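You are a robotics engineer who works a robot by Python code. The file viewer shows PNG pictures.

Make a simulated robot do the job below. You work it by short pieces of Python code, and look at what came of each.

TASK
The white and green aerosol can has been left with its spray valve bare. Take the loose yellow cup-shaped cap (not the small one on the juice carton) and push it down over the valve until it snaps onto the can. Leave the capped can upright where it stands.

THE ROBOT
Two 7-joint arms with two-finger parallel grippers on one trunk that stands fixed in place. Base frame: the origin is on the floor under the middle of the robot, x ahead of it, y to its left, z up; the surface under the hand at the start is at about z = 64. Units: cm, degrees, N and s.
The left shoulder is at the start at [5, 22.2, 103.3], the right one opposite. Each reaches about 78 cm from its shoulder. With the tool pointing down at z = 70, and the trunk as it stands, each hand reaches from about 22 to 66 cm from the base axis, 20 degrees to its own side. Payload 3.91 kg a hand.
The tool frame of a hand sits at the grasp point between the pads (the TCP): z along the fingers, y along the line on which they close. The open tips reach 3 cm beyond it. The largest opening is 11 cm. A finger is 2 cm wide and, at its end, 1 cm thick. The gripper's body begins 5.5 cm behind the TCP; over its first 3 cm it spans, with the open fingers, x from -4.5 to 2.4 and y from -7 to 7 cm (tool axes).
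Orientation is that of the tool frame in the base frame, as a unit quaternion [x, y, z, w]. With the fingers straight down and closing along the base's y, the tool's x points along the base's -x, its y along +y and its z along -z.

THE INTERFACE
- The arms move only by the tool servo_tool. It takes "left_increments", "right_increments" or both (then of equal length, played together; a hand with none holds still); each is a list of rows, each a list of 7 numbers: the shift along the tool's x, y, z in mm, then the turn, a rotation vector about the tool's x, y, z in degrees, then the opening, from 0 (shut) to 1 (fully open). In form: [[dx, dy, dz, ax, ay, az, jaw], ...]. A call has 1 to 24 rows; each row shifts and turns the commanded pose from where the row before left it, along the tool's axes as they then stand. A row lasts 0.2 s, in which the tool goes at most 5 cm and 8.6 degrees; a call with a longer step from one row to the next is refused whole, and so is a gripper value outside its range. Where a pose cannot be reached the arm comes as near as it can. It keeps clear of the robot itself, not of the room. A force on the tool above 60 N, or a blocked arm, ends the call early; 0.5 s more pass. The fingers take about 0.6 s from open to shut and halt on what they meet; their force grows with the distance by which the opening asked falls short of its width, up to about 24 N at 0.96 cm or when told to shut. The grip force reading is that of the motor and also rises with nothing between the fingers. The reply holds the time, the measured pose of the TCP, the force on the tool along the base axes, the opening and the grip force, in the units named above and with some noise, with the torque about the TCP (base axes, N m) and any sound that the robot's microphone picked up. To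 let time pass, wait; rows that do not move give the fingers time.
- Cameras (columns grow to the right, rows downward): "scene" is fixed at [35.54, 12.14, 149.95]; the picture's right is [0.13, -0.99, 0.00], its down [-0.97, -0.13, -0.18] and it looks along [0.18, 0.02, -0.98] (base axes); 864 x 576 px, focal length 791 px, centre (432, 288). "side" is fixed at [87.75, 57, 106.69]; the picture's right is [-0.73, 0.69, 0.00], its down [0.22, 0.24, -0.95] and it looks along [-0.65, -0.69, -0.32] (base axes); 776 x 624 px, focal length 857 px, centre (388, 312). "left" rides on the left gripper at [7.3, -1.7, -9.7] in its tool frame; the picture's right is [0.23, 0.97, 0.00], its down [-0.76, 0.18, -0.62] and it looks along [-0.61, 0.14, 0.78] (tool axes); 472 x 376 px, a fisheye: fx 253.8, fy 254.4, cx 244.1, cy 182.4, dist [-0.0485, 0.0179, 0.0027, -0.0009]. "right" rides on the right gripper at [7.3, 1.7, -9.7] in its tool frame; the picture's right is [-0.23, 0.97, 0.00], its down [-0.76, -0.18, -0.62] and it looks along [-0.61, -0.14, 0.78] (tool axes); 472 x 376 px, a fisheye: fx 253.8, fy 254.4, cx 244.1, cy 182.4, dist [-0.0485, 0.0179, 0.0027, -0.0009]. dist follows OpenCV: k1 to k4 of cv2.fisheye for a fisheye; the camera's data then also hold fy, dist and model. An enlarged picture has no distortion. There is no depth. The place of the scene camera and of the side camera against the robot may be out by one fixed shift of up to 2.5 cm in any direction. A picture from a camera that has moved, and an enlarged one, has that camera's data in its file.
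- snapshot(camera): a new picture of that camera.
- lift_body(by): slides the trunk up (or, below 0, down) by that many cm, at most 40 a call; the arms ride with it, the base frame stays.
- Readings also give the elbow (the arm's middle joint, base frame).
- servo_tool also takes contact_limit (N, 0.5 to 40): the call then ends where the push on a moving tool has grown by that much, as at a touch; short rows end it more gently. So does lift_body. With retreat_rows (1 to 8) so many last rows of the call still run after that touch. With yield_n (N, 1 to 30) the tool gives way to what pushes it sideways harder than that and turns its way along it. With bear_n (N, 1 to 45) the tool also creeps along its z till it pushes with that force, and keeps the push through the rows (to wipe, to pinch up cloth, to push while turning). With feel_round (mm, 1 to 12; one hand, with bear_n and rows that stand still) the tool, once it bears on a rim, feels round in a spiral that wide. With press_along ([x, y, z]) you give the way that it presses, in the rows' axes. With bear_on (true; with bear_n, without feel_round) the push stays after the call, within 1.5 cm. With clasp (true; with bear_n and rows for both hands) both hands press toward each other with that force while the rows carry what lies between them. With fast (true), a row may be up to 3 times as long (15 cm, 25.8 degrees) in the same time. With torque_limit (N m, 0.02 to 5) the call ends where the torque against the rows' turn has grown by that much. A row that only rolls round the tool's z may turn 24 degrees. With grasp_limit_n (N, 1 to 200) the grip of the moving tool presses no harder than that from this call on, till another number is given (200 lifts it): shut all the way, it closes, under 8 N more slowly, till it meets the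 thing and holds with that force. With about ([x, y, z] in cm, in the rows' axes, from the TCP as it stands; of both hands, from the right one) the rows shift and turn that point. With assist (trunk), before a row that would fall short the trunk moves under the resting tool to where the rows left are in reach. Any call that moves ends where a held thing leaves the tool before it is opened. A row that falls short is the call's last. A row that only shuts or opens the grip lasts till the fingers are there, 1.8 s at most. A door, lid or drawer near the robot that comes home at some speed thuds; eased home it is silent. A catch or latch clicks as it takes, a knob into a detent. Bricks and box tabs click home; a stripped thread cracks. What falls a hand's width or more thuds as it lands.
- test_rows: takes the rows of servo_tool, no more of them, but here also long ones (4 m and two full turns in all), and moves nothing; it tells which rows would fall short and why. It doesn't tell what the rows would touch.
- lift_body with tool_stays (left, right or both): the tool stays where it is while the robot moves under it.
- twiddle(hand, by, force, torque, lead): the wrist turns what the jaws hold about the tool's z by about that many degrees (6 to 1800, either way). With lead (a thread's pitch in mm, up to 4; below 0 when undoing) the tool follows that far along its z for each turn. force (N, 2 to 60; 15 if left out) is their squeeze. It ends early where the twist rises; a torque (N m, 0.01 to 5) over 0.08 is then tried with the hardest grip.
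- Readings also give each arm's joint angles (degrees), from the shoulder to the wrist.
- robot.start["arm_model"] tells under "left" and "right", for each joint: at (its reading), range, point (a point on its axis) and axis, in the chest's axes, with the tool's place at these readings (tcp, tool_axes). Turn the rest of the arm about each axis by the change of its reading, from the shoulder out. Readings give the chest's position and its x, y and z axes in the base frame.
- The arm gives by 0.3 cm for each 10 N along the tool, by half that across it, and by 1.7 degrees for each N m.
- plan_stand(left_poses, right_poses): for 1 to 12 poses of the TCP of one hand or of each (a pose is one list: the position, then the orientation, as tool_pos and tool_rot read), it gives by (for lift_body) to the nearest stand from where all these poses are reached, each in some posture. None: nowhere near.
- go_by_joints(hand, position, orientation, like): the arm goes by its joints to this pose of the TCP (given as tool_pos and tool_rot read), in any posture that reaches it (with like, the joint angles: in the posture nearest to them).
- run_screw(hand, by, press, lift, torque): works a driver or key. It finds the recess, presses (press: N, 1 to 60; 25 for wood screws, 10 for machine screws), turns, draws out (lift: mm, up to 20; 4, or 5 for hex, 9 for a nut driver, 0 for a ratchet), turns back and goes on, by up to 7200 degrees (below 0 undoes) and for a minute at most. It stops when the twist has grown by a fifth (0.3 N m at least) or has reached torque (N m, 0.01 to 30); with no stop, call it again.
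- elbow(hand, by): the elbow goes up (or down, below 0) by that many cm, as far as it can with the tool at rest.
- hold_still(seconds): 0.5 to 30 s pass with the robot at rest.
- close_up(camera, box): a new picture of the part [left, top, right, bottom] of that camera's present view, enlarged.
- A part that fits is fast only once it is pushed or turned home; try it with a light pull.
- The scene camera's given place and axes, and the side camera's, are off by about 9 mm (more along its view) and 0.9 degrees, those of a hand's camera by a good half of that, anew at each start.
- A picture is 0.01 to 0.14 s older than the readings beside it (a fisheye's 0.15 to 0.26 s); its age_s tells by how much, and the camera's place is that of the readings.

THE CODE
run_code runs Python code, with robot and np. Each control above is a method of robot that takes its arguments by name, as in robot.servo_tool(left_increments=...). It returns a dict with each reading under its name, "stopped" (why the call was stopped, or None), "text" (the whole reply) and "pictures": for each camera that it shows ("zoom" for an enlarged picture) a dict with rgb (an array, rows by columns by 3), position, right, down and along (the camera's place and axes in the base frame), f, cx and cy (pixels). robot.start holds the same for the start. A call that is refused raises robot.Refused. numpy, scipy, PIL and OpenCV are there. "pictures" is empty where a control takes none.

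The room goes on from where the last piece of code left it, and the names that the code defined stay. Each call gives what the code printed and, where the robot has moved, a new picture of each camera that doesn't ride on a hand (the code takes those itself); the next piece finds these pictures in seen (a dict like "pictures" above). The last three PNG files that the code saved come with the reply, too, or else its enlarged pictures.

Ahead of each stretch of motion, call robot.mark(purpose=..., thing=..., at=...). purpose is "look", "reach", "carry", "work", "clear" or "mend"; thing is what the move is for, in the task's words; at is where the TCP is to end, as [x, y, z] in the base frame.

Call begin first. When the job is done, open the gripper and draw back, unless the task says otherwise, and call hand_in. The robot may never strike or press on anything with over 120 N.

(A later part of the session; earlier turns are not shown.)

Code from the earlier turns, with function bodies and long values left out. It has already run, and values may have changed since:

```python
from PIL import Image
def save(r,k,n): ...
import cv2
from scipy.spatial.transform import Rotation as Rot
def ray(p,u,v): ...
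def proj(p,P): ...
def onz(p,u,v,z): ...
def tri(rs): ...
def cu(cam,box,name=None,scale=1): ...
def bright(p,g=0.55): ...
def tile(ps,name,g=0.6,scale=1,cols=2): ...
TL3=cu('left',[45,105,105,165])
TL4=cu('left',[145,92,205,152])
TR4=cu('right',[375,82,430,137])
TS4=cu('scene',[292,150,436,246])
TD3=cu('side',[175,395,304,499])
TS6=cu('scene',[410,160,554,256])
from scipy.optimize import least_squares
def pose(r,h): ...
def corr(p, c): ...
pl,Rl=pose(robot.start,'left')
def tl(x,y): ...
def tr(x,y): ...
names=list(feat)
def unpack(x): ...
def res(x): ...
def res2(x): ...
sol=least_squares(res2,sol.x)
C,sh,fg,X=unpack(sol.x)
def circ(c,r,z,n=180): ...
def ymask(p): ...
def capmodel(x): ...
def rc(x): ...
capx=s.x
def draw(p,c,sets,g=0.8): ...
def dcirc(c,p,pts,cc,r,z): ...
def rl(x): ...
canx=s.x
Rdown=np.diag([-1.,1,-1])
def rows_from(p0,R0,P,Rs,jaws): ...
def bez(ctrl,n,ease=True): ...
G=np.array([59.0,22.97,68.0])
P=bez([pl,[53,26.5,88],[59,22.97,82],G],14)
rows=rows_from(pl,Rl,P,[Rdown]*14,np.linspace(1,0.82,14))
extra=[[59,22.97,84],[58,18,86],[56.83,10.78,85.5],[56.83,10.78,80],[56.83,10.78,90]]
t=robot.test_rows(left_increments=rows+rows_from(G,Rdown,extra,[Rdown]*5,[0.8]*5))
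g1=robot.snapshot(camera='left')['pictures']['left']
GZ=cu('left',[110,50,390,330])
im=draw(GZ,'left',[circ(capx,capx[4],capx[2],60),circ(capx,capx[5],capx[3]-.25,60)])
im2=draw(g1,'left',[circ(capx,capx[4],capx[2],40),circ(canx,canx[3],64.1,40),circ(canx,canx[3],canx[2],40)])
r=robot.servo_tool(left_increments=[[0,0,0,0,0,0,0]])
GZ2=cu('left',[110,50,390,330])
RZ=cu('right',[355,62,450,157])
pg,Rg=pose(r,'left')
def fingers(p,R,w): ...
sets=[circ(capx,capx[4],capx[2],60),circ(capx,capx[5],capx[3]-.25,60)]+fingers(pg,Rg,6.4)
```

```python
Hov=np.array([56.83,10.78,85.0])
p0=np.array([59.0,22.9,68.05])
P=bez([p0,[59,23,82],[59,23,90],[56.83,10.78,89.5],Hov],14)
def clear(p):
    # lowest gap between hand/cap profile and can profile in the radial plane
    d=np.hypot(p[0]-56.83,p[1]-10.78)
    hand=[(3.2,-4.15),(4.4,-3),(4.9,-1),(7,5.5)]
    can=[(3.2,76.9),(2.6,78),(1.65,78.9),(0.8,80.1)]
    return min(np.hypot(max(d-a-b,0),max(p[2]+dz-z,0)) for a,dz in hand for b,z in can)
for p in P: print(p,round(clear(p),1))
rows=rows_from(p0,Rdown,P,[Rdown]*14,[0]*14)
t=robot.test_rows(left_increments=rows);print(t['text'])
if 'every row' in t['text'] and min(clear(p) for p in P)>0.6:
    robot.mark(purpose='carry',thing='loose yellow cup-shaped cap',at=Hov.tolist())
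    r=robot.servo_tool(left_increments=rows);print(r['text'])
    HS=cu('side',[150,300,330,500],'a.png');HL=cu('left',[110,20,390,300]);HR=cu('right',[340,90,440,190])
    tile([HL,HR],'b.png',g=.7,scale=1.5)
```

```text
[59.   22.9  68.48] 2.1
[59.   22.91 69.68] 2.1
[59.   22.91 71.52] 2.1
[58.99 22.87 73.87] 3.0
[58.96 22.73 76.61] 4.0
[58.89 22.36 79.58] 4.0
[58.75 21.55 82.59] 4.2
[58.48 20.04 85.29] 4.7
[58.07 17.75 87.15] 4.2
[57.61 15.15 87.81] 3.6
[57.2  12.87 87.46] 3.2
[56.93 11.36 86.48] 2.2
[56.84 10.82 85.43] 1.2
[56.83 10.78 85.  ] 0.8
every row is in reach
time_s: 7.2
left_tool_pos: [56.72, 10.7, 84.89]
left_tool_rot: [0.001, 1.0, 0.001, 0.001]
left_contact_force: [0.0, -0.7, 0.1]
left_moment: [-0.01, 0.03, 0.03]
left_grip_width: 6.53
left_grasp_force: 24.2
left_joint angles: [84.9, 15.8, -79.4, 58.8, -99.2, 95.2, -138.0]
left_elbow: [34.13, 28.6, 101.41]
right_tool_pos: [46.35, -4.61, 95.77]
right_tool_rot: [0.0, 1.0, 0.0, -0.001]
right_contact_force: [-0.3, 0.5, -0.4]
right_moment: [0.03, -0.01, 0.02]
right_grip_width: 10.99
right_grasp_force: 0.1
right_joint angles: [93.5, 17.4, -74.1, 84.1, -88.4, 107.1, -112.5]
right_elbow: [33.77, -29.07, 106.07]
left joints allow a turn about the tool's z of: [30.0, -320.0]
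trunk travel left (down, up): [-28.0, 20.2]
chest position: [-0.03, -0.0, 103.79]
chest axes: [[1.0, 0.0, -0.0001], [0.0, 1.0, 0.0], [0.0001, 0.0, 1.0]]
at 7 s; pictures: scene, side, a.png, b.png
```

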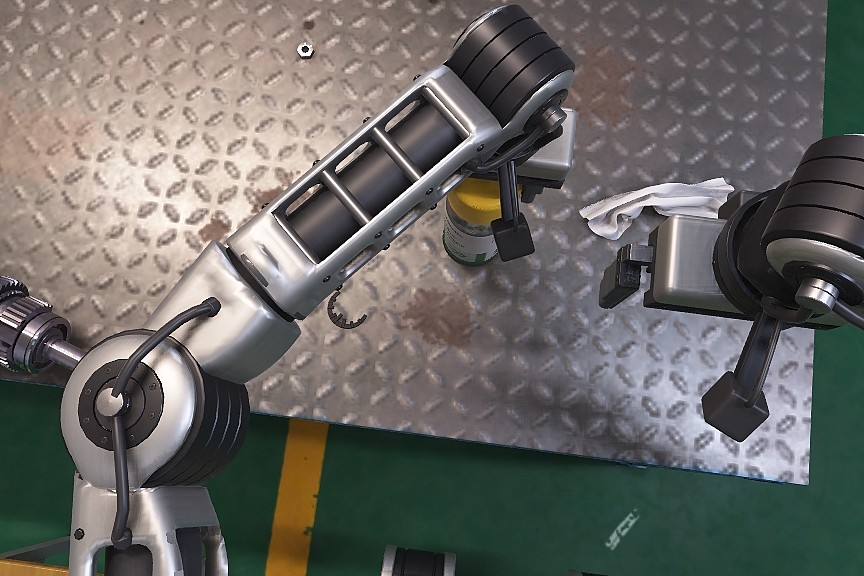

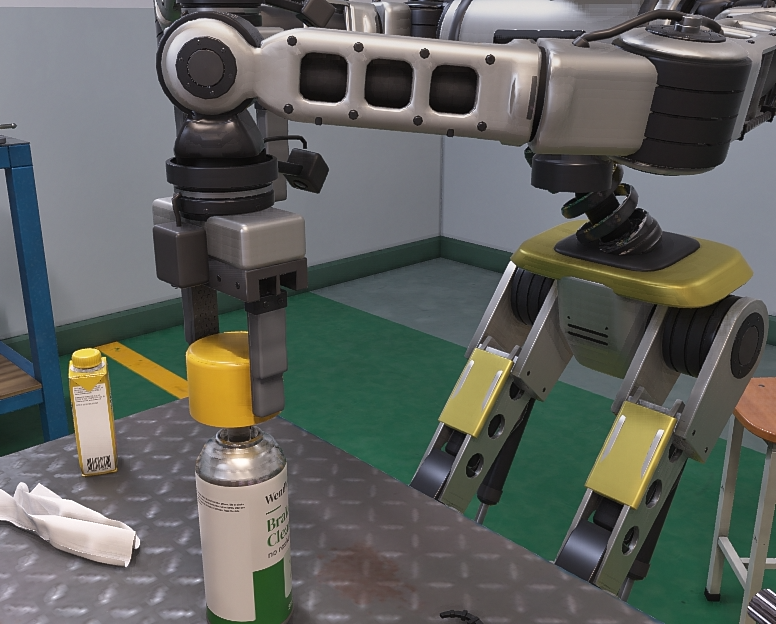

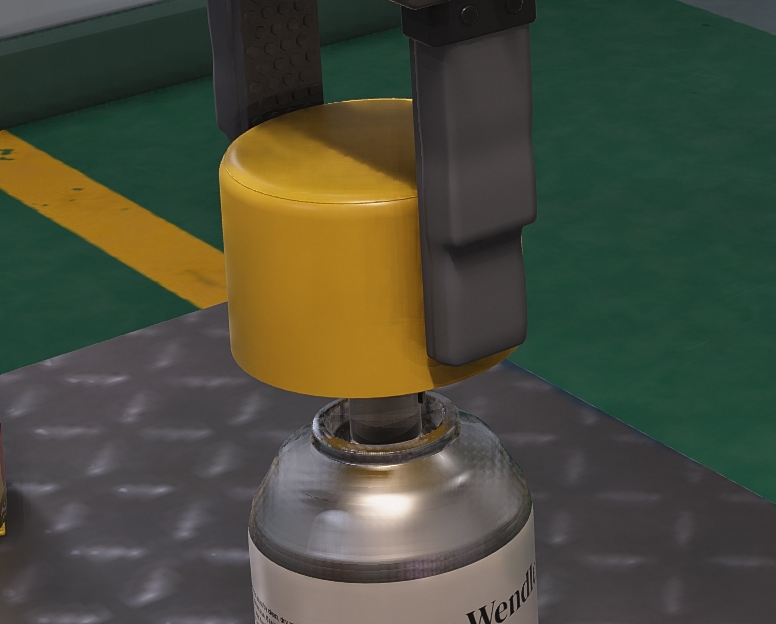

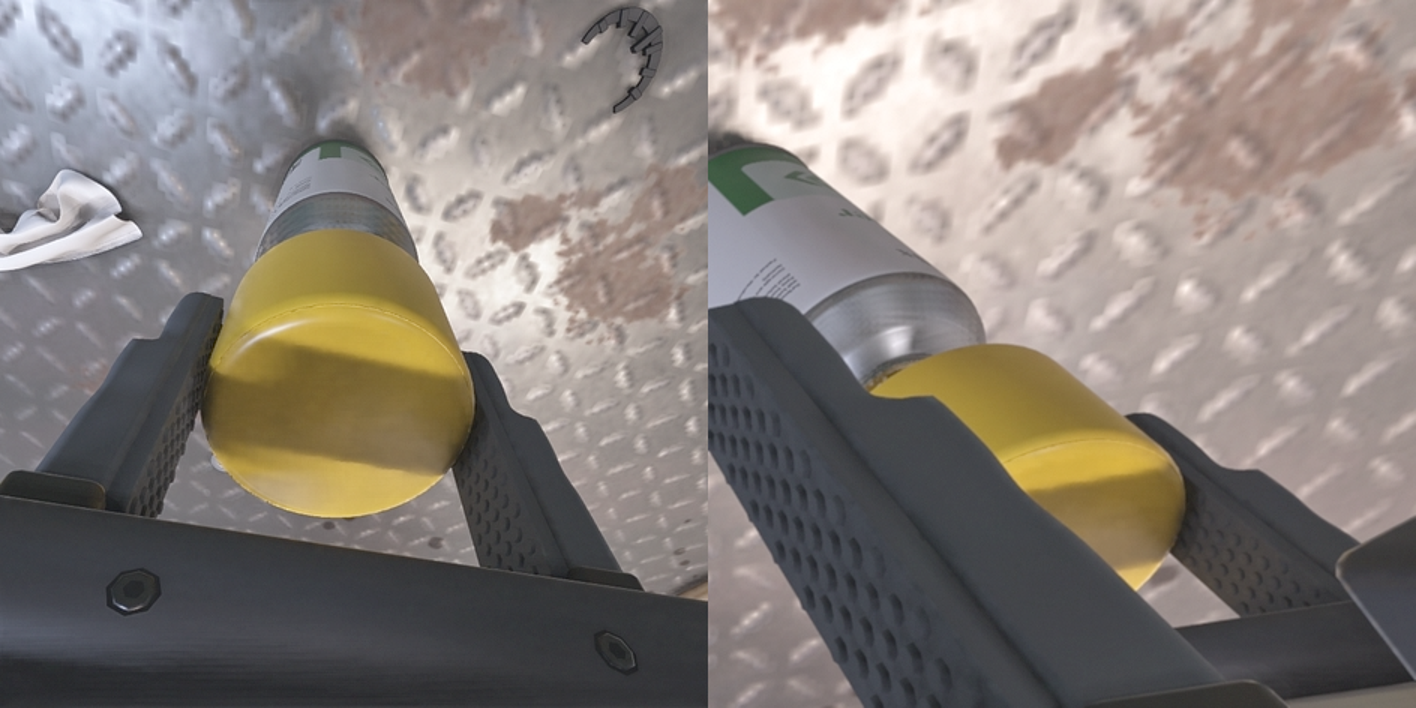

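```python
HS2=cu('side',[165,325,305,438]);HSc=cu('scene',[410,160,554,256]);HL2=cu('left',[170,100,320,250]);HR2=cu('right',[355,112,425,182])
def outline(p):
    hsv=cv2.cvtColor(cv2.GaussianBlur(p['rgb'],(3,3),0),cv2.COLOR_RGB2HSV)
    m=((hsv[...,0]>14)&(hsv[...,0]<35)&(hsv[...,1]>110)).astype(np.uint8)
    m=cv2.morphologyEx(m,cv2.MORPH_OPEN,np.ones((5,5),np.uint8))
    cs,_=cv2.findContours(m,cv2.RETR_EXTERNAL,cv2.CHAIN_APPROX_NONE)
    return max(cs,key=cv2.contourArea)[:,0]
def capm(x,n=120):
    cx,cy,z0,tx,ty,h,r0=x;f=0.3
    Rm=Rot.from_rotvec(np.radians([tx,ty,0])).as_matrix()
    loc=np.vstack([circ((0,0),r0,0,n)]+[circ((0,0),r0-f+f*np.cos(a),h-f+f*np.sin(a),n) for a in np.linspace(0,np.pi/2,4)])
    return loc@Rm.T+[cx,cy,z0]
xg=[56.83,10.78,80.8,0,0,4.55,3.22]
V=[('side',HS2),('scene',HSc),('left',HL2),('right',HR2)]
def show(x,V,name):
    ims=[]
    for c,p in V:
        im=draw(p,c,[capm(x,60)[:120],circ(canx,canx[3],canx[2],60)],.7)
        im=np.pad(im,((0,624-im.shape[0]),(0,864-im.shape[1]),(0,0)));ims.append(im)
    Image.fromarray(np.vstack([np.hstack(ims[:2]),np.hstack(ims[2:])])).save(name)
show(xg,V,'a.png')
```

```text
at 7 s; pictures: a.png
```

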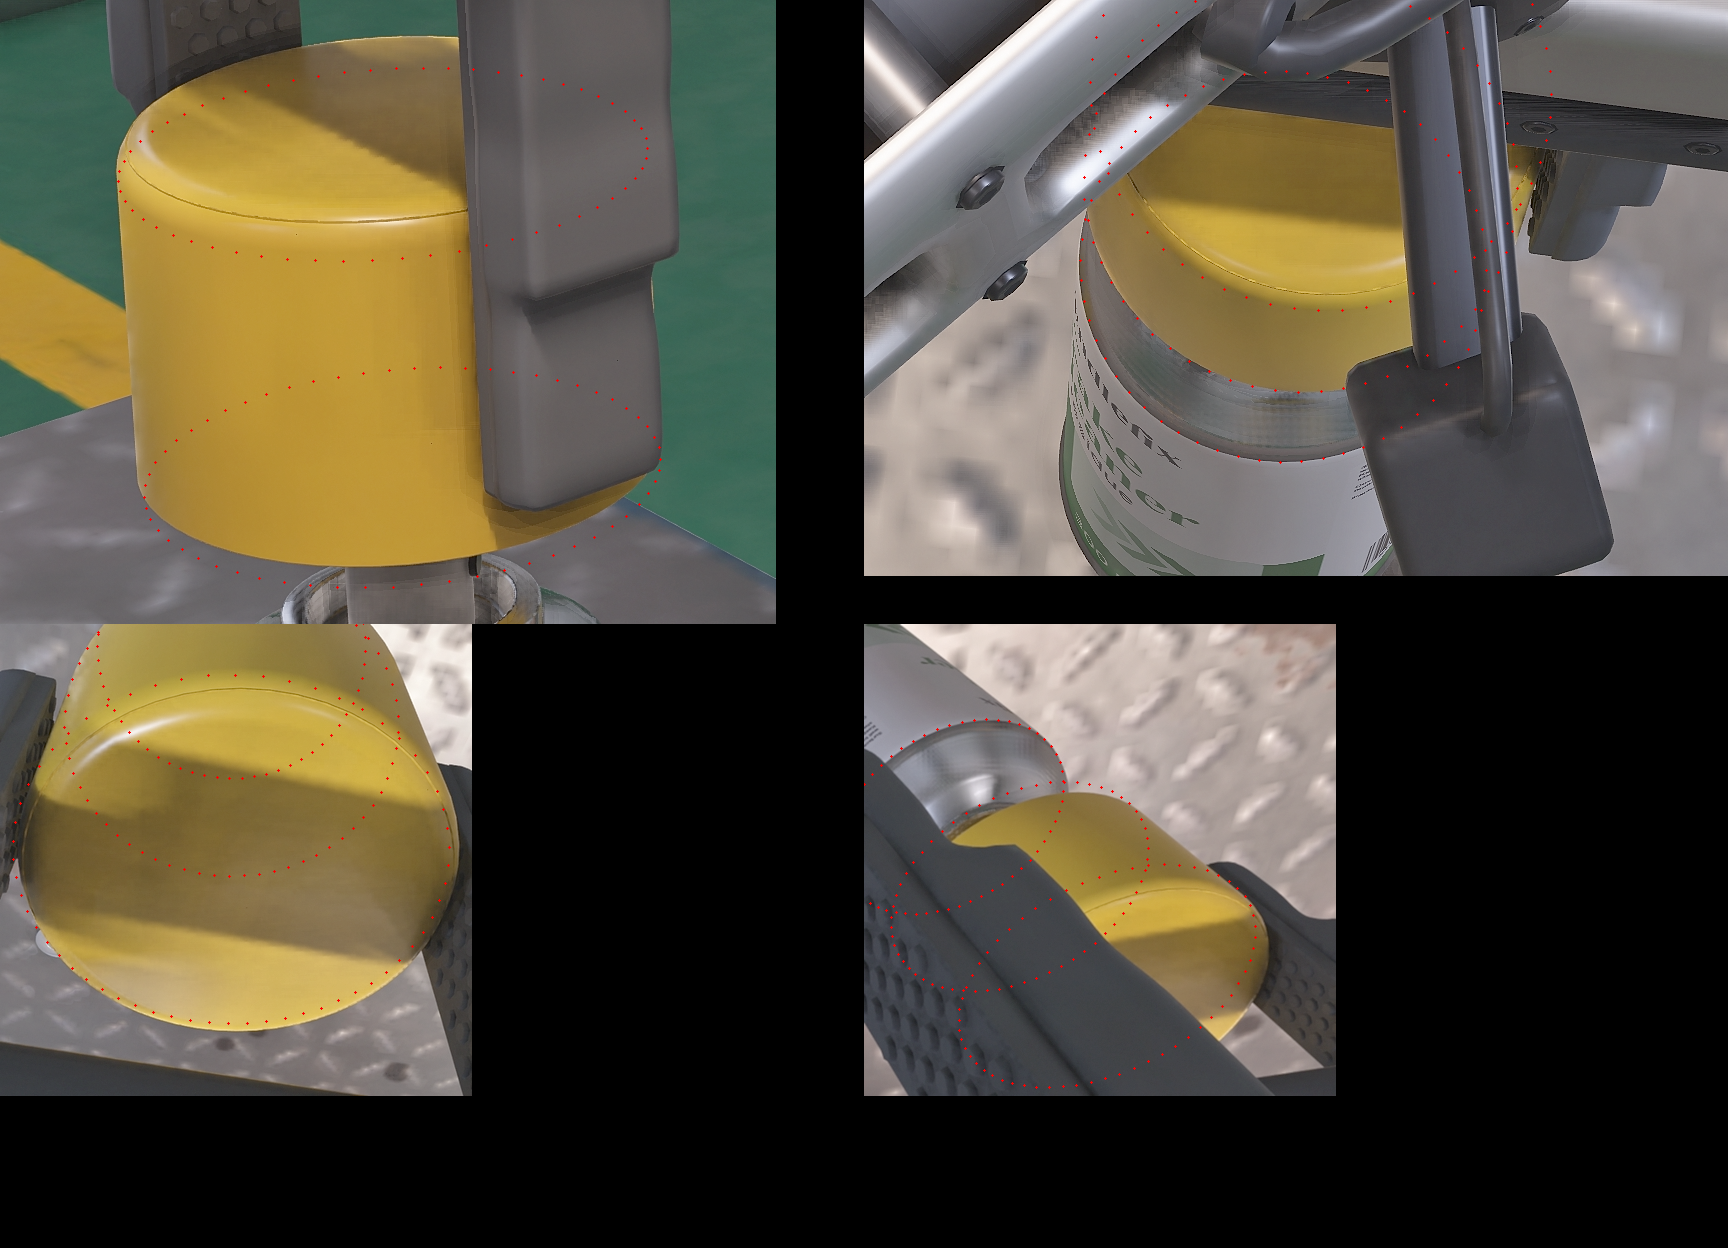

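```python
from scipy.spatial import ConvexHull
def sd_hull(uv,pts):
    eq=ConvexHull(uv).equations;return (pts@eq[:,:2].T+eq[:,2]).max(1)
O={c:outline(p).astype(float) for c,p in V}
o=O['side'];sel={'side':o[((o[:,0]<455)&~((o[:,0]<135)&(o[:,1]>290)&(o[:,1]<420)))|((o[:,1]>520)&(o[:,0]<600))][::6]}
# drop the floor stripe
sel['side']=sel['side'][sd_hull(proj(corr(HS2,C['side']),capm(xg)),sel['side'])<25]
o=O['scene'];sel['scene']=o[(o[:,1]>230)&(o[:,0]<470)][::5]
o=O['right'];sel['right']=o[((o[:,1]<215)&(o[:,0]>115))|((o[:,0]>310)&(o[:,1]<400))][::5]
oL=outline(HL).astype(float)
Vf=[('side',HS2),('scene',HSc),('right',HR2)]
def rf(x,useL=0):
    r=[]
    for c,p in Vf:
        q=corr(p,C[c]);d=np.linalg.norm(q['position']-[56.8,10.8,83])
        r.append((sd_hull(proj(q,capm(x)),sel[c])+0.5)/p['f']*d)
    if useL:
        q=corr(HL,C['left']);r.append(useL*(sd_hull(proj(q,capm(x)),oL[::8])+0.5)/HL['f']*12)
    return np.concatenate(r)
for useL in (0,1):
    s=least_squares(rf,xg,args=(useL,),loss='soft_l1',f_scale=0.02);print(s.x,np.median(np.abs(s.fun)))
    if not useL: xf=s.x
show(xf,[('side',HS2),('scene',HSc),('left',HL),('right',HR2)],'a.png')
```

```text
[56.92 10.88 81.12  0.31  0.28  4.52  3.2 ] 0.018021758050066488
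[56.78 10.75 81.18 -1.61  2.02  4.34  3.24] 0.042476949315610066
at 7 s; pictures: a.png
```

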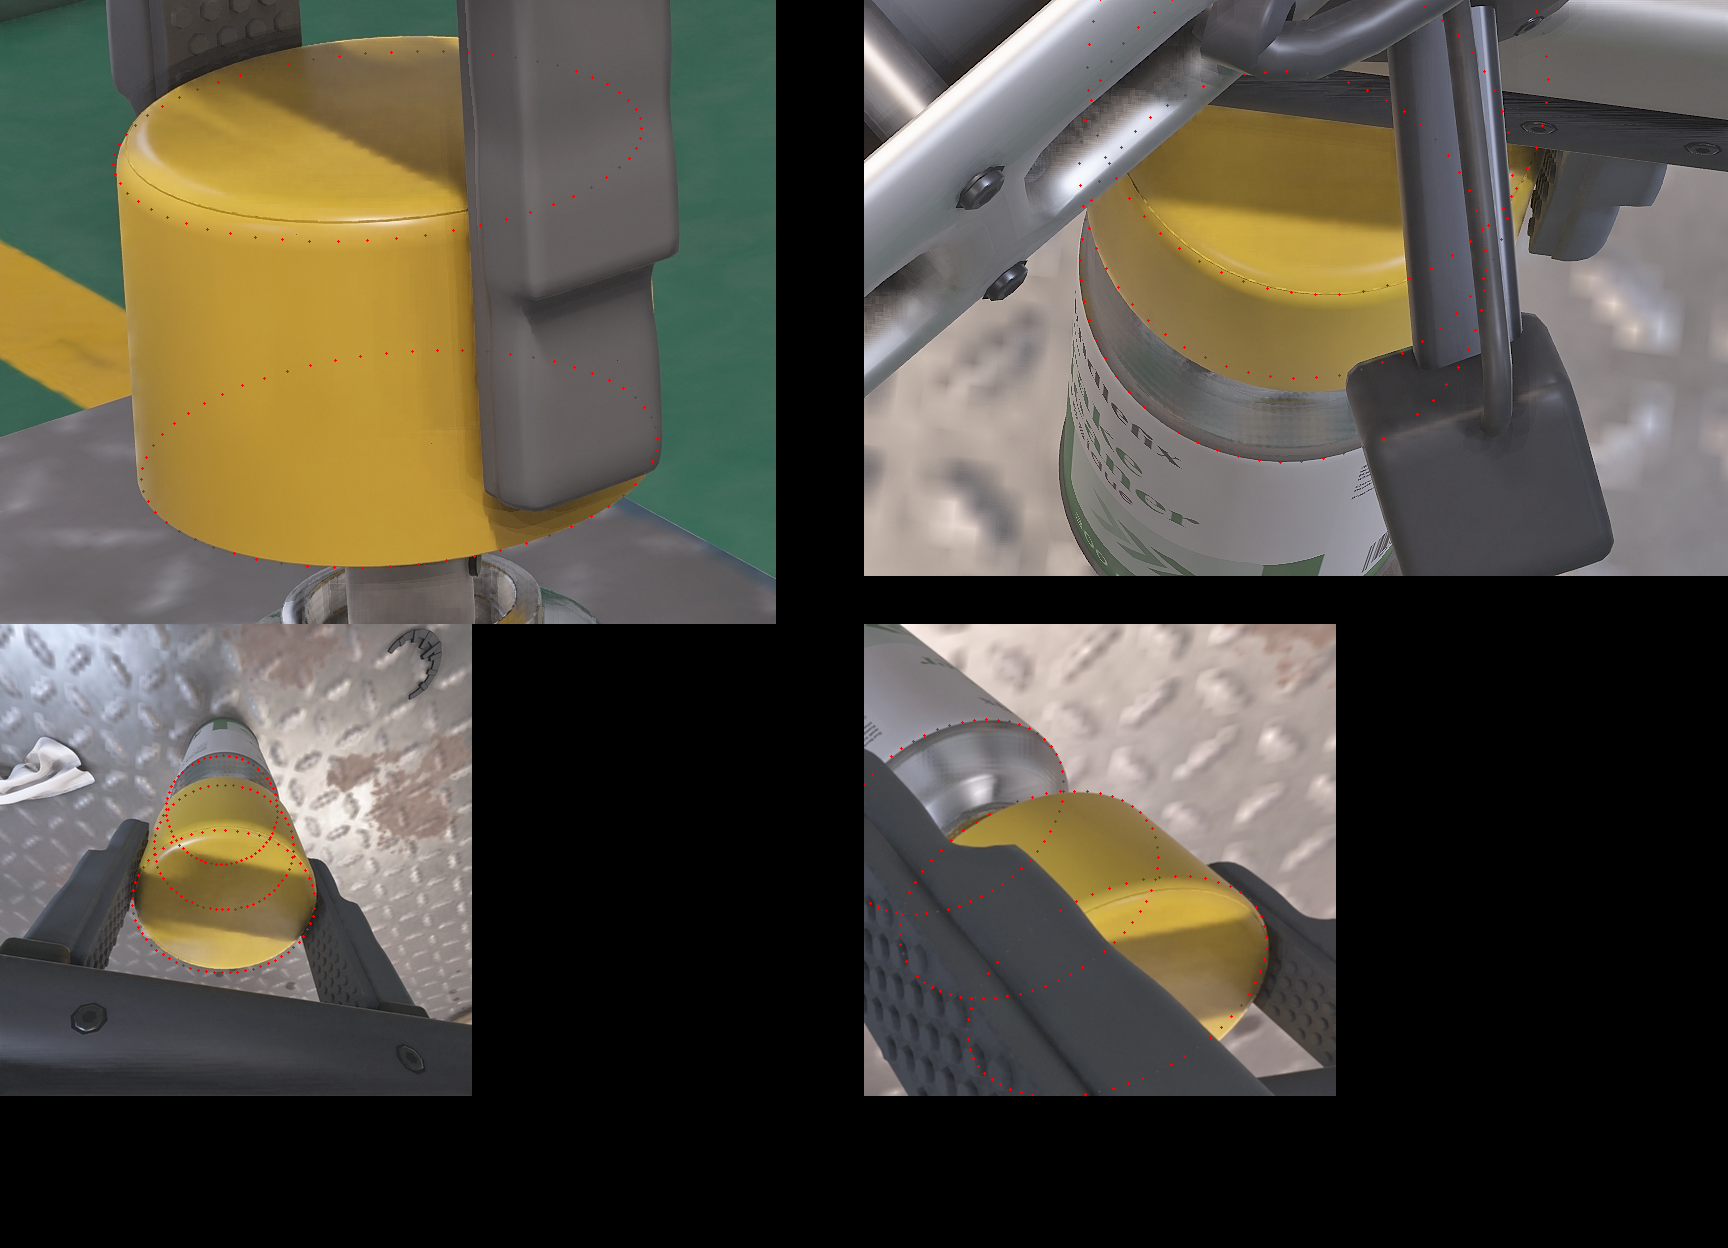

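```python
from scipy.ndimage import map_coordinates,gaussian_filter
def yel(p):
    a=p['rgb'].astype(float)+8;return gaussian_filter((np.minimum(a[...,0],a[...,1]*1.25)-a[...,2])/(a[...,0]+a[...,2]),1.0)
def sil_pts(p,c,x,rng=16,step=9,keep=None):
    uv=proj(corr(p,C[c]),capm(x,240));h=uv[ConvexHull(uv).vertices];h=np.vstack([h,h[:1]])
    s=np.r_[0,np.cumsum(np.linalg.norm(np.diff(h,axis=0),axis=1))]
    f=lambda t:np.stack([np.interp(t%s[-1],s,h[:,i]) for i in(0,1)],-1)
    Y=yel(p);out=[];cen=h.mean(0);k=np.arange(-rng,rng+.01,.25)
    for t in np.arange(0,s[-1],step):
        a=f(t);tg=f(t+3)-f(t-3);n=np.array([tg[1],-tg[0]])/np.linalg.norm(tg)
        if n@(a-cen)<0:n=-n
        q=a+k[:,None]*n
        if q.min()<2 or (q[:,0]>Y.shape[1]-3).any() or (q[:,1]>Y.shape[0]-3).any():continue
        v=map_coordinates(Y,[q[:,1],q[:,0]],order=1);g=-(v[4:]-v[:-4]);i=g.argmax()
        if g[i]>0.04 and 4<i<len(g)-5:
            e=q[i+2]
            if keep is None or keep(*e): out.append(e)
    return np.array(out)
xh=[56.8,10.8,81.1,0,1.5,4.5,3.22]
xt=[capx[0],capx[1],capx[2],0,0,4.52,3.21]
SIL=[('hand','side',HS2,sil_pts(HS2,'side',xh,keep=lambda u,v:(u<455 and not(u<140 and 295<v<415)) or (v>520 and u<600))),
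('hand','scene',HSc,sil_pts(HSc,'scene',xh,keep=lambda u,v:v>235 and u<475)),
('hand','right',HR2,sil_pts(HR2,'right',xh,keep=lambda u,v:(v<215 and u>120) or (u>300 and v<400))),
('hand','left',HL,sil_pts(HL,'left',xh,rng=12)),
('tab','left',TL4,sil_pts(TL4,'left',xt,rng=8,step=18)),('tab','right',TR4,sil_pts(TR4,'right',xt,rng=8,step=18)),('tab','scene',TS4,sil_pts(TS4,'scene',xt,rng=8,step=22)),
('tab','left',GZ,sil_pts(GZ,'left',xt,rng=10))]
ims=[]
for _,c,p,e in SIL:
    im=bright(p,.8).copy()
    for u,v in e: cv2.circle(im,(int(round(u)),int(round(v))),2,(255,0,0),-1)
    ims.append(np.pad(im,((0,624-im.shape[0]),(0,0),(0,0))))
Image.fromarray(np.hstack(ims[:2])).save('a.png');Image.fromarray(np.hstack([ims[2],ims[3],ims[7]])[:472]).save('b.png');Image.fromarray(np.hstack(ims[4:7])[:576]).save('c.png')
```

```text
at 7 s; pictures: a.png, b.png, c.png
```

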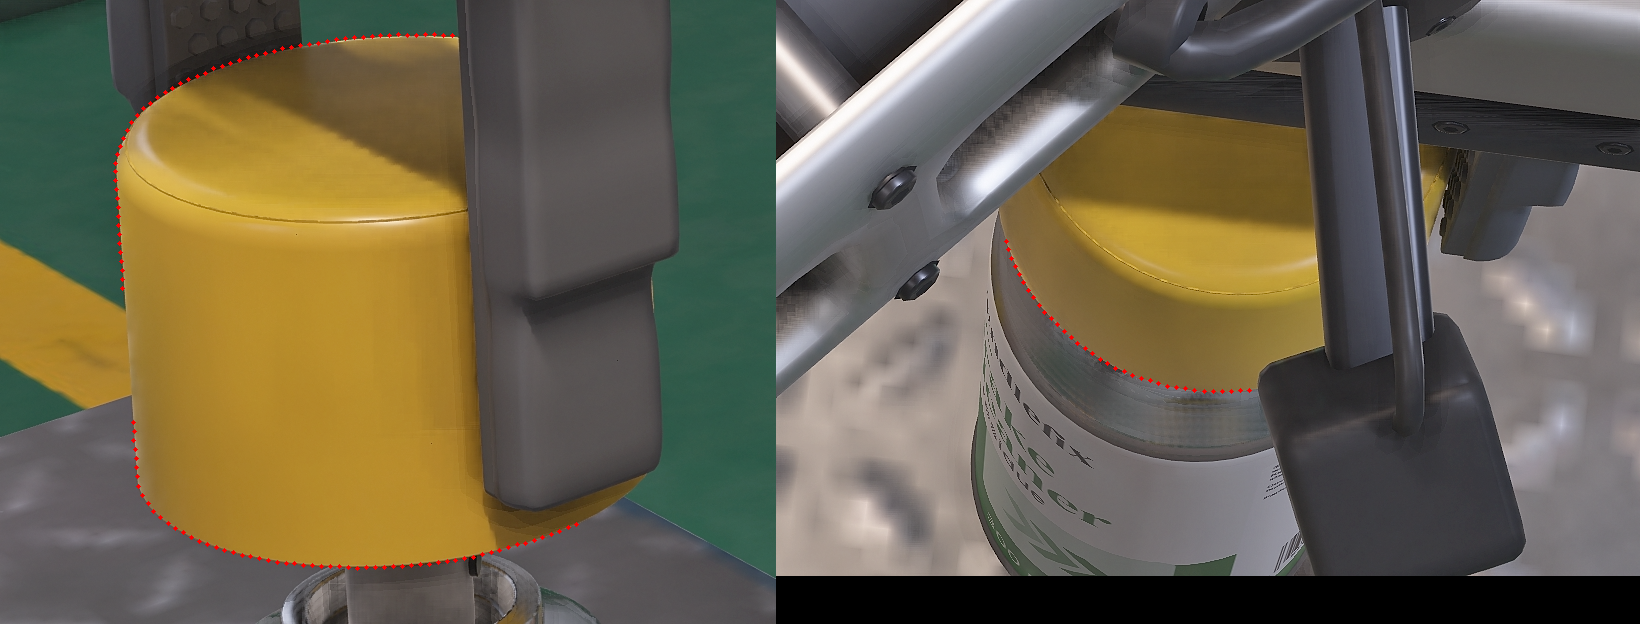

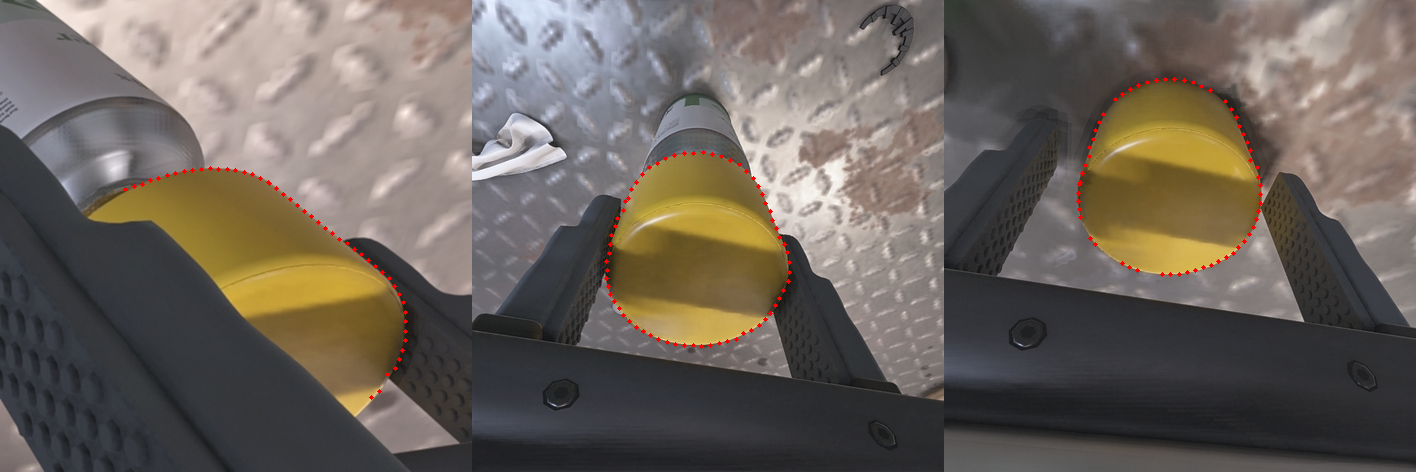

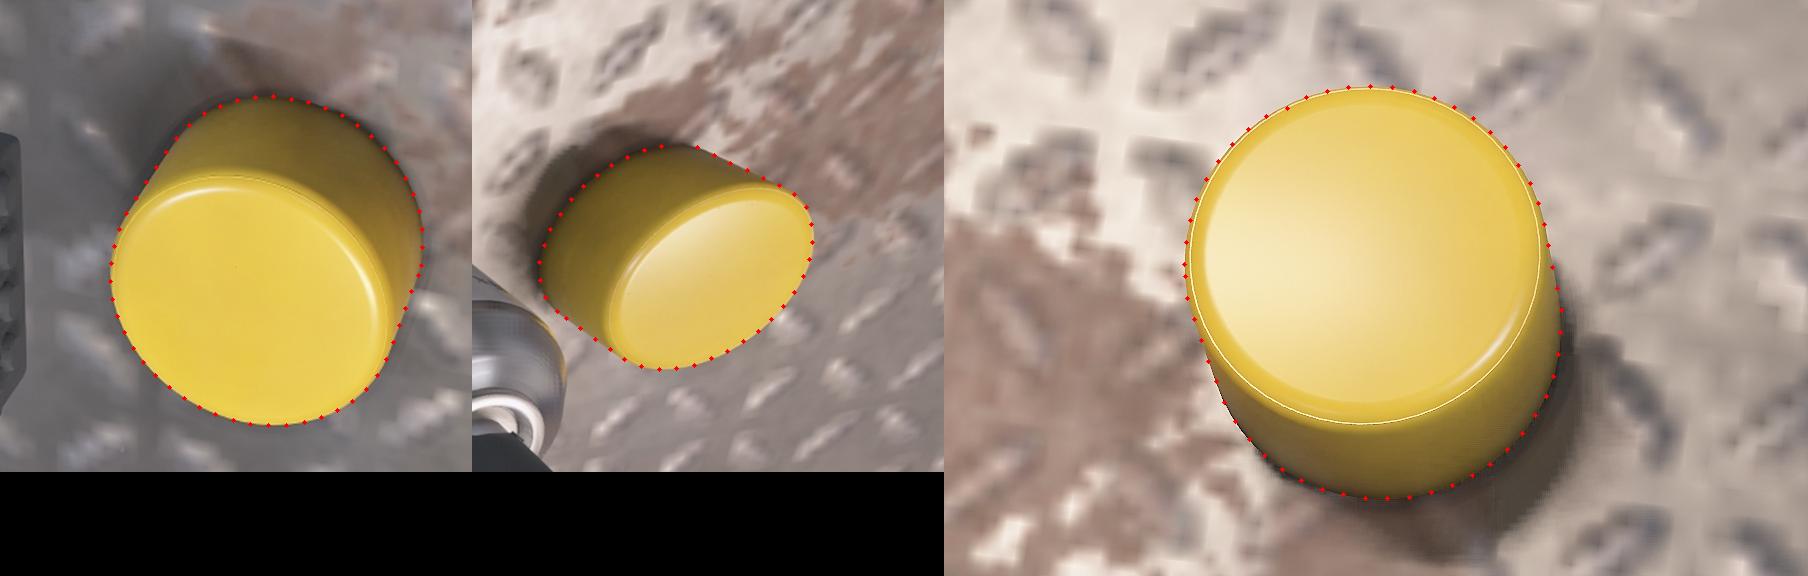

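```python
def lab_pts(p,c,rng,keep,step=10):
    q=corr(p,C[c]);t=np.linspace(0,2*np.pi,720,endpoint=False)
    P0=circ(canx,canx[3],canx[2],720);P1=P0-[0,0,0.3]
    nrm=np.stack([np.cos(t),np.sin(t),0*t],1);vd=q['position']-P0;vd/=np.linalg.norm(vd,axis=1)[:,None]
    ok=(nrm*vd).sum(1)>0.1
    a=proj(q,P0);b=proj(q,P1);Y=gaussian_filter(p['rgb'].astype(float).mean(2),0.8);k=np.arange(-rng,rng+.01,.25);out=[]
    for i in np.where(ok)[0][::step]:
        tg=a[(i+1)%720]-a[i-1];n=np.array([tg[1],-tg[0]])/np.linalg.norm(tg)
        if n@(b[i]-a[i])<0:n=-n
        qq=a[i]+k[:,None]*n
        if not keep(*a[i]):continue
        v=map_coordinates(Y,[qq[:,1],qq[:,0]],order=1);g=v[4:]-v[:-4];j=g.argmax()
        if g[j]>5: out.append(qq[j+2])
    return np.array(out)
LAB=[('side',TD3,lab_pts(TD3,'side',9,lambda u,v:True)),('scene',TS6,lab_pts(TS6,'scene',8,lambda u,v:True)),('left',TL3,lab_pts(TL3,'left',7,lambda u,v:v<235)),
('right',HR2,lab_pts(HR2,'right',6,lambda u,v:u>30)),('left',HL,lab_pts(HL,'left',6,lambda u,v:True))]
print([len(l[2]) for l in LAB])
ph,Rh=pose(r,'left')
nb=len(sol.x)
def capm2(cx,cy,z0,tx,ty,h,r0,r1,f,n=90):
    Rm=Rot.from_rotvec(np.radians([tx,ty,0])).as_matrix()
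    loc=np.vstack([circ((0,0),r0,0,n)]+[circ((0,0),r1-f+f*np.cos(a),h-f+f*np.sin(a),n) for a in np.linspace(0,np.pi/2,5)])
    return loc@Rm.T+[cx,cy,z0]
def full(x,detail=False):
    r=[res2(x[:nb])];Cc,_,_,Xx=unpack(x[:nb]);e=x[nb:]
    hand=e[0:5];tab=e[5:8];shape=e[8:12];can=e[12:16];dG=e[16:22];dH=e[22:28];dR=e[28:34]
    def cam(c,p):
        q=corr(p,Cc[c])
        if p is GZ:q=corr(q,dG)
        if p is HL:q=corr(q,dH)
        if p is HR2:q=corr(q,dR)
        return q
    M={'hand':capm2(*hand,*shape),'tab':capm2(*tab,0,0,*shape)}
    for k,c,p,pts in SIL:
        q=cam(c,p);d=np.linalg.norm(q['position']-M[k].mean(0))
        r.append(sd_hull(proj(q,M[k]),pts)/p['f']*d/0.04)
    for c,p,pts in LAB:
        q=cam(c,p);d=np.linalg.norm(q['position']-can[:3])
        r.append(sd_hull(proj(q,circ(can,can[3],can[2],180)),pts)/p['f']*d/0.04)
    w=np.array([.06]*3+[.1]*3)
    r+=[dG/w,dH/w,dR/w*2,(Xx[names.index('button')][:2]-can[:2])/0.03,[(tab[2]-Xx[names.index('spot')][2])/0.1,(shape[3]-.3)/.15]]
    if detail:return r
    return np.concatenate(r)
x0=np.r_[sol.x,xh[:5],xt[:3],4.52,3.21,3.2,0.3,canx,np.zeros(18)]
s2=least_squares(full,x0,loss='soft_l1',max_nfev=30)
e=s2.x[nb:];C2,sh2,fg2,X2=unpack(s2.x[:nb])
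sdv=np.sqrt(np.diag(np.linalg.inv(s2.jac.T@s2.jac)))[nb:]
print('hand',e[:5],sdv[:5]);print('tab',e[5:8],'shape',e[8:12],'can',e[12:16]);print(e[16:]);print(C2,fg2)
print([round(float(np.sqrt(np.mean(np.square(a)))),2) for a in full(s2.x,True)]);print(ph)
```

```text
[33, 25, 20, 14, 18]
hand [56.83 10.74 81.1  -1.2   0.66] [0.04 0.04 0.09 0.26 0.28]
tab [58.92 22.98 63.91] shape [4.46 3.26 3.19 0.34] can [56.79 10.77 76.51  3.19]
[-0.03  0.1  -0.36 -0.06 -0.    0.01 -0.07  0.11  0.05 -0.05 -0.16 -0.06  0.02 -0.08  0.19 -0.01  0.01 -0.01]
{'scene': array([-0.53,  0.62,  1.4 , -0.11,  0.14, -0.03]), 'side': array([ 1.66, -0.12,  0.31, -0.01, -0.24, -0.14]), 'left': array([ 0.06,  0.12,  1.36,  0.47, -0.04, -0.12]), 'right': array([ 0.05, -0.15,  0.14, -0.06,  0.05, -0.35])} [0.96 5.57 2.99]
[0.61, 0.21, 0.62, 0.82, 0.97, 0.41, 0.51, 0.29, 0.82, 0.31, 0.72, 0.21, 1.92, 0.56, 2.54, 1.19, 2.78, 0.24, 0.41]
[56.72 10.7  84.89]
at 7 s; pictures: none, as the robot has not moved
```

```python
robot.mark(purpose='carry',thing='loose yellow cup-shaped cap',at=[56.75,10.75,80.7])
rows=[[0,0,d,0,0,0,0] for d in (4,5,5,5,5,5,4,3,2,2,2,2,2,1.5)]
r=robot.servo_tool(left_increments=rows,contact_limit=5);print(r['text'])
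a=cu('side',[160,360,330,520],'a.png');b=cu('left',[110,20,390,300]);c=cu('right',[340,90,440,190])
tile([b,c],'b.png',g=.7,scale=1.5)
```

```text
time_s: 10.5
left_tool_pos: [56.76, 10.8, 80.83]
left_tool_rot: [0.001, 1.0, 0.001, 0.001]
left_contact_force: [0.1, 0.6, 0.0]
left_moment: [-0.01, -0.01, 0.0]
left_grip_width: 6.53
left_grasp_force: 24.1
left_joint angles: [81.2, 15.6, -81.0, 57.9, -100.9, 91.0, -138.6]
left_elbow: [33.89, 28.56, 99.73]
right_tool_pos: [46.34, -4.62, 95.77]
right_tool_rot: [0.0, 1.0, 0.0, -0.001]
right_contact_force: [-1.1, 0.0, -0.2]
right_moment: [0.01, -0.01, 0.05]
right_grip_width: 10.99
right_grasp_force: 0.0
right_joint angles: [93.4, 17.4, -74.1, 84.1, -88.4, 107.1, -112.5]
right_elbow: [33.77, -29.07, 106.07]
left joints allow a turn about the tool's z of: [30.0, -320.0]
trunk travel left (down, up): [-28.1, 20.2]
chest position: [-0.03, -0.0, 103.79]
chest axes: [[1.0, 0.0, 0.0], [0.0, 1.0, 0.0], [0.0, 0.0, 1.0]]
stopped in row 14 (left hand): the force on the tool changed by as much as was asked; the commanded pose now lies on the row's line, as far along as the tool got
at 10 s; pictures: scene, side, a.png, b.png
```

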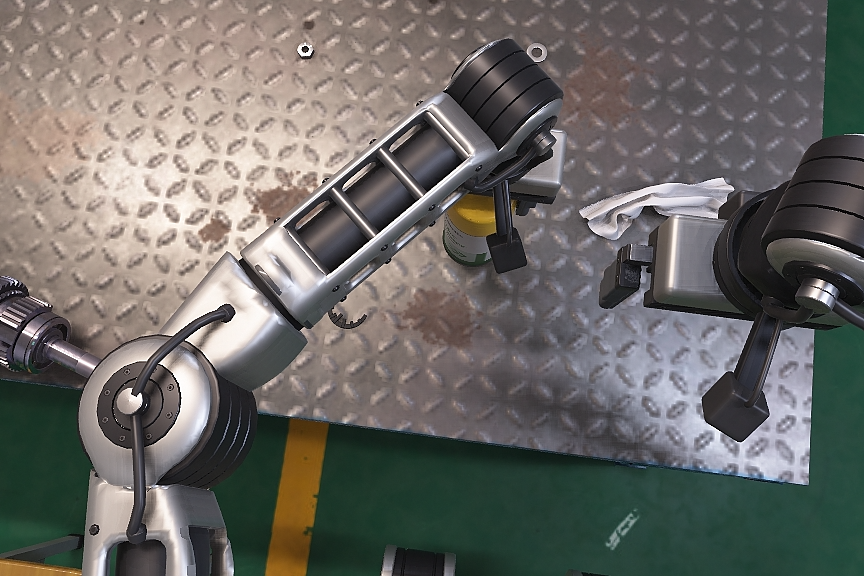

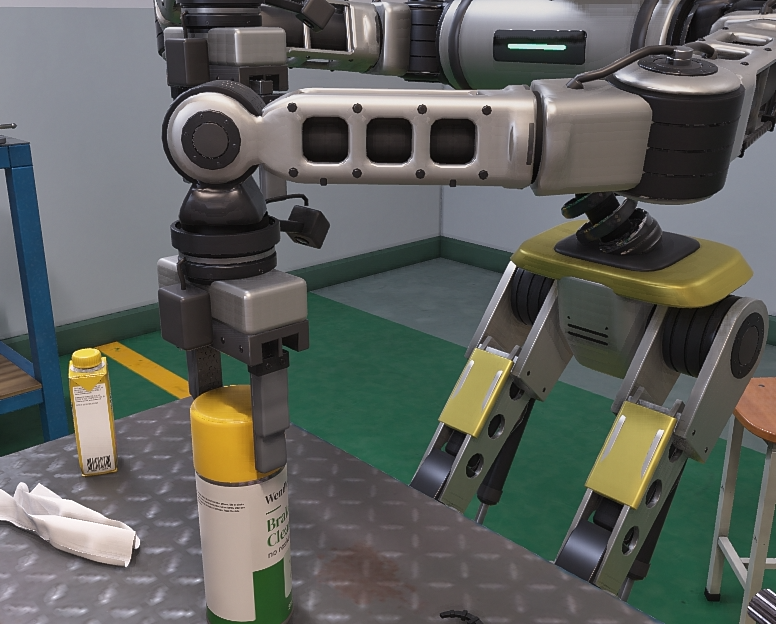

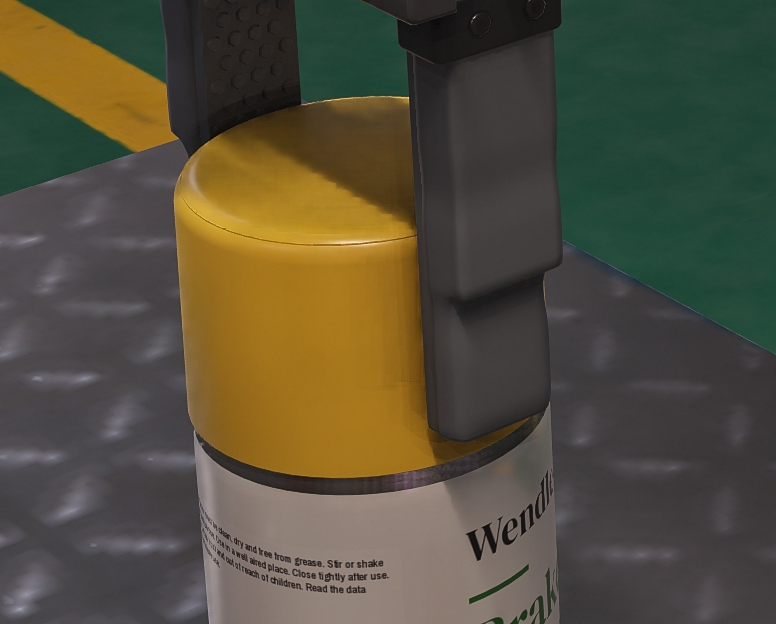

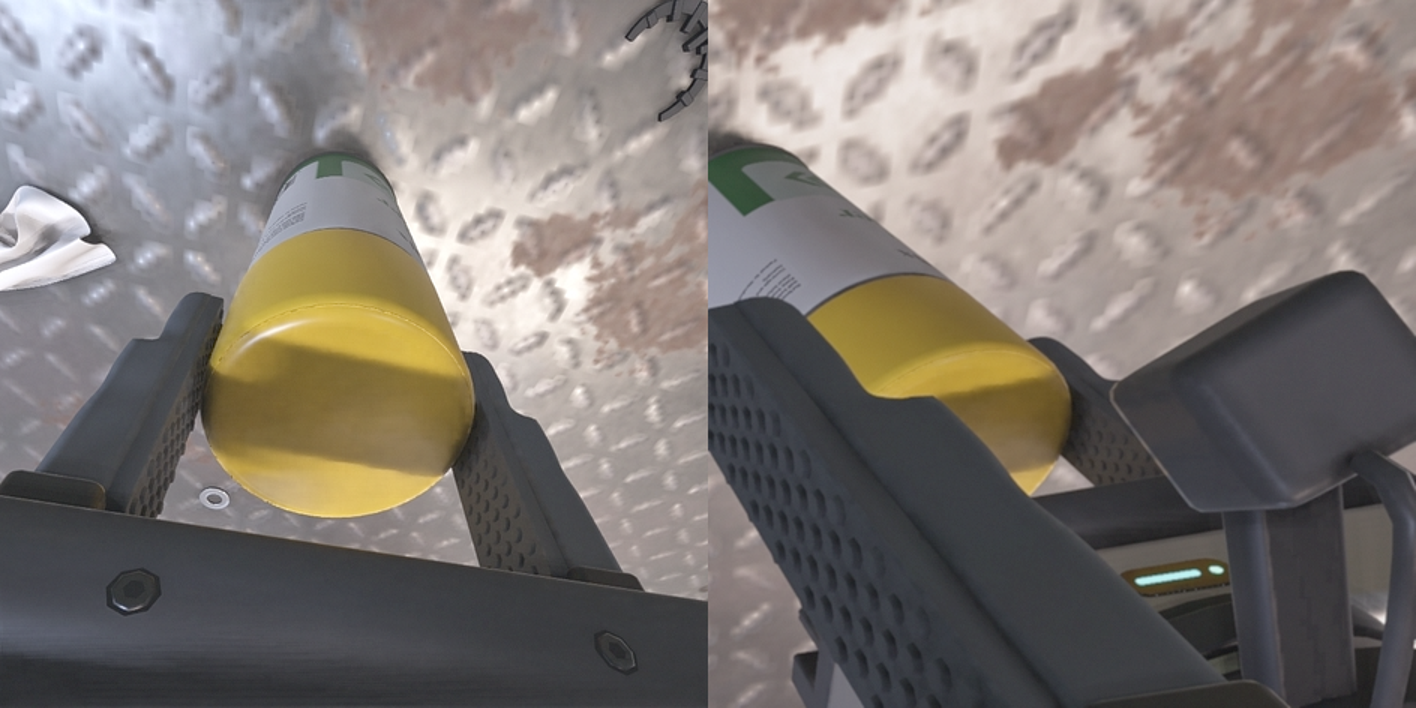

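```python
robot.mark(purpose='work',thing='yellow cup-shaped cap onto the aerosol can',at=[56.76,10.8,80.4])
rows=[[0,0,1.5,0,0,0,0]]*8+[[0,0,0,0,0,0,0]]*2
r=robot.servo_tool(left_increments=rows,contact_limit=35);print(r['text'])
a=cu('side',[160,360,330,520],'a.png');b=cu('left',[110,20,390,300]);c=cu('right',[340,90,440,190])
tile([b,c],'b.png',g=.7,scale=1.5)
```

```text
time_s: 12.6
left_tool_pos: [56.74, 10.8, 80.83]
left_tool_rot: [0.001, 1.0, 0.001, 0.004]
left_contact_force: [0.9, 0.4, 20.6]
left_mean force: [1.14, 0.57, 20.7]
left_moment: [0.11, 0.2, 0.02]
left_grip_width: 6.53
left_grasp_force: 23.7
left_joint angles: [81.1, 15.6, -81.0, 57.7, -101.0, 90.8, -138.7]
left_elbow: [33.84, 28.01, 99.48]
right_tool_pos: [46.16, -4.63, 95.69]
right_tool_rot: [0.0, 1.0, 0.0, 0.0]
right_contact_force: [0.5, -0.1, 0.8]
right_mean force: [-0.24, -0.47, 0.06]
right_moment: [0.05, 0.01, 0.0]
right_grip_width: 10.99
right_grasp_force: 0.0
right_joint angles: [93.4, 17.4, -74.1, 84.1, -88.4, 107.1, -112.5]
right_elbow: [33.77, -29.07, 106.07]
left joints allow a turn about the tool's z of: [30.0, -320.0]
trunk travel left (down, up): [-28.1, 20.2]
chest position: [-0.17, -0.02, 103.84]
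chest axes: [[1.0, 0.0, 0.0019], [0.0, 1.0, 0.0003], [-0.0019, -0.0003, 1.0]]
heard: snap
at 13 s; pictures: scene, side, a.png, b.png
```

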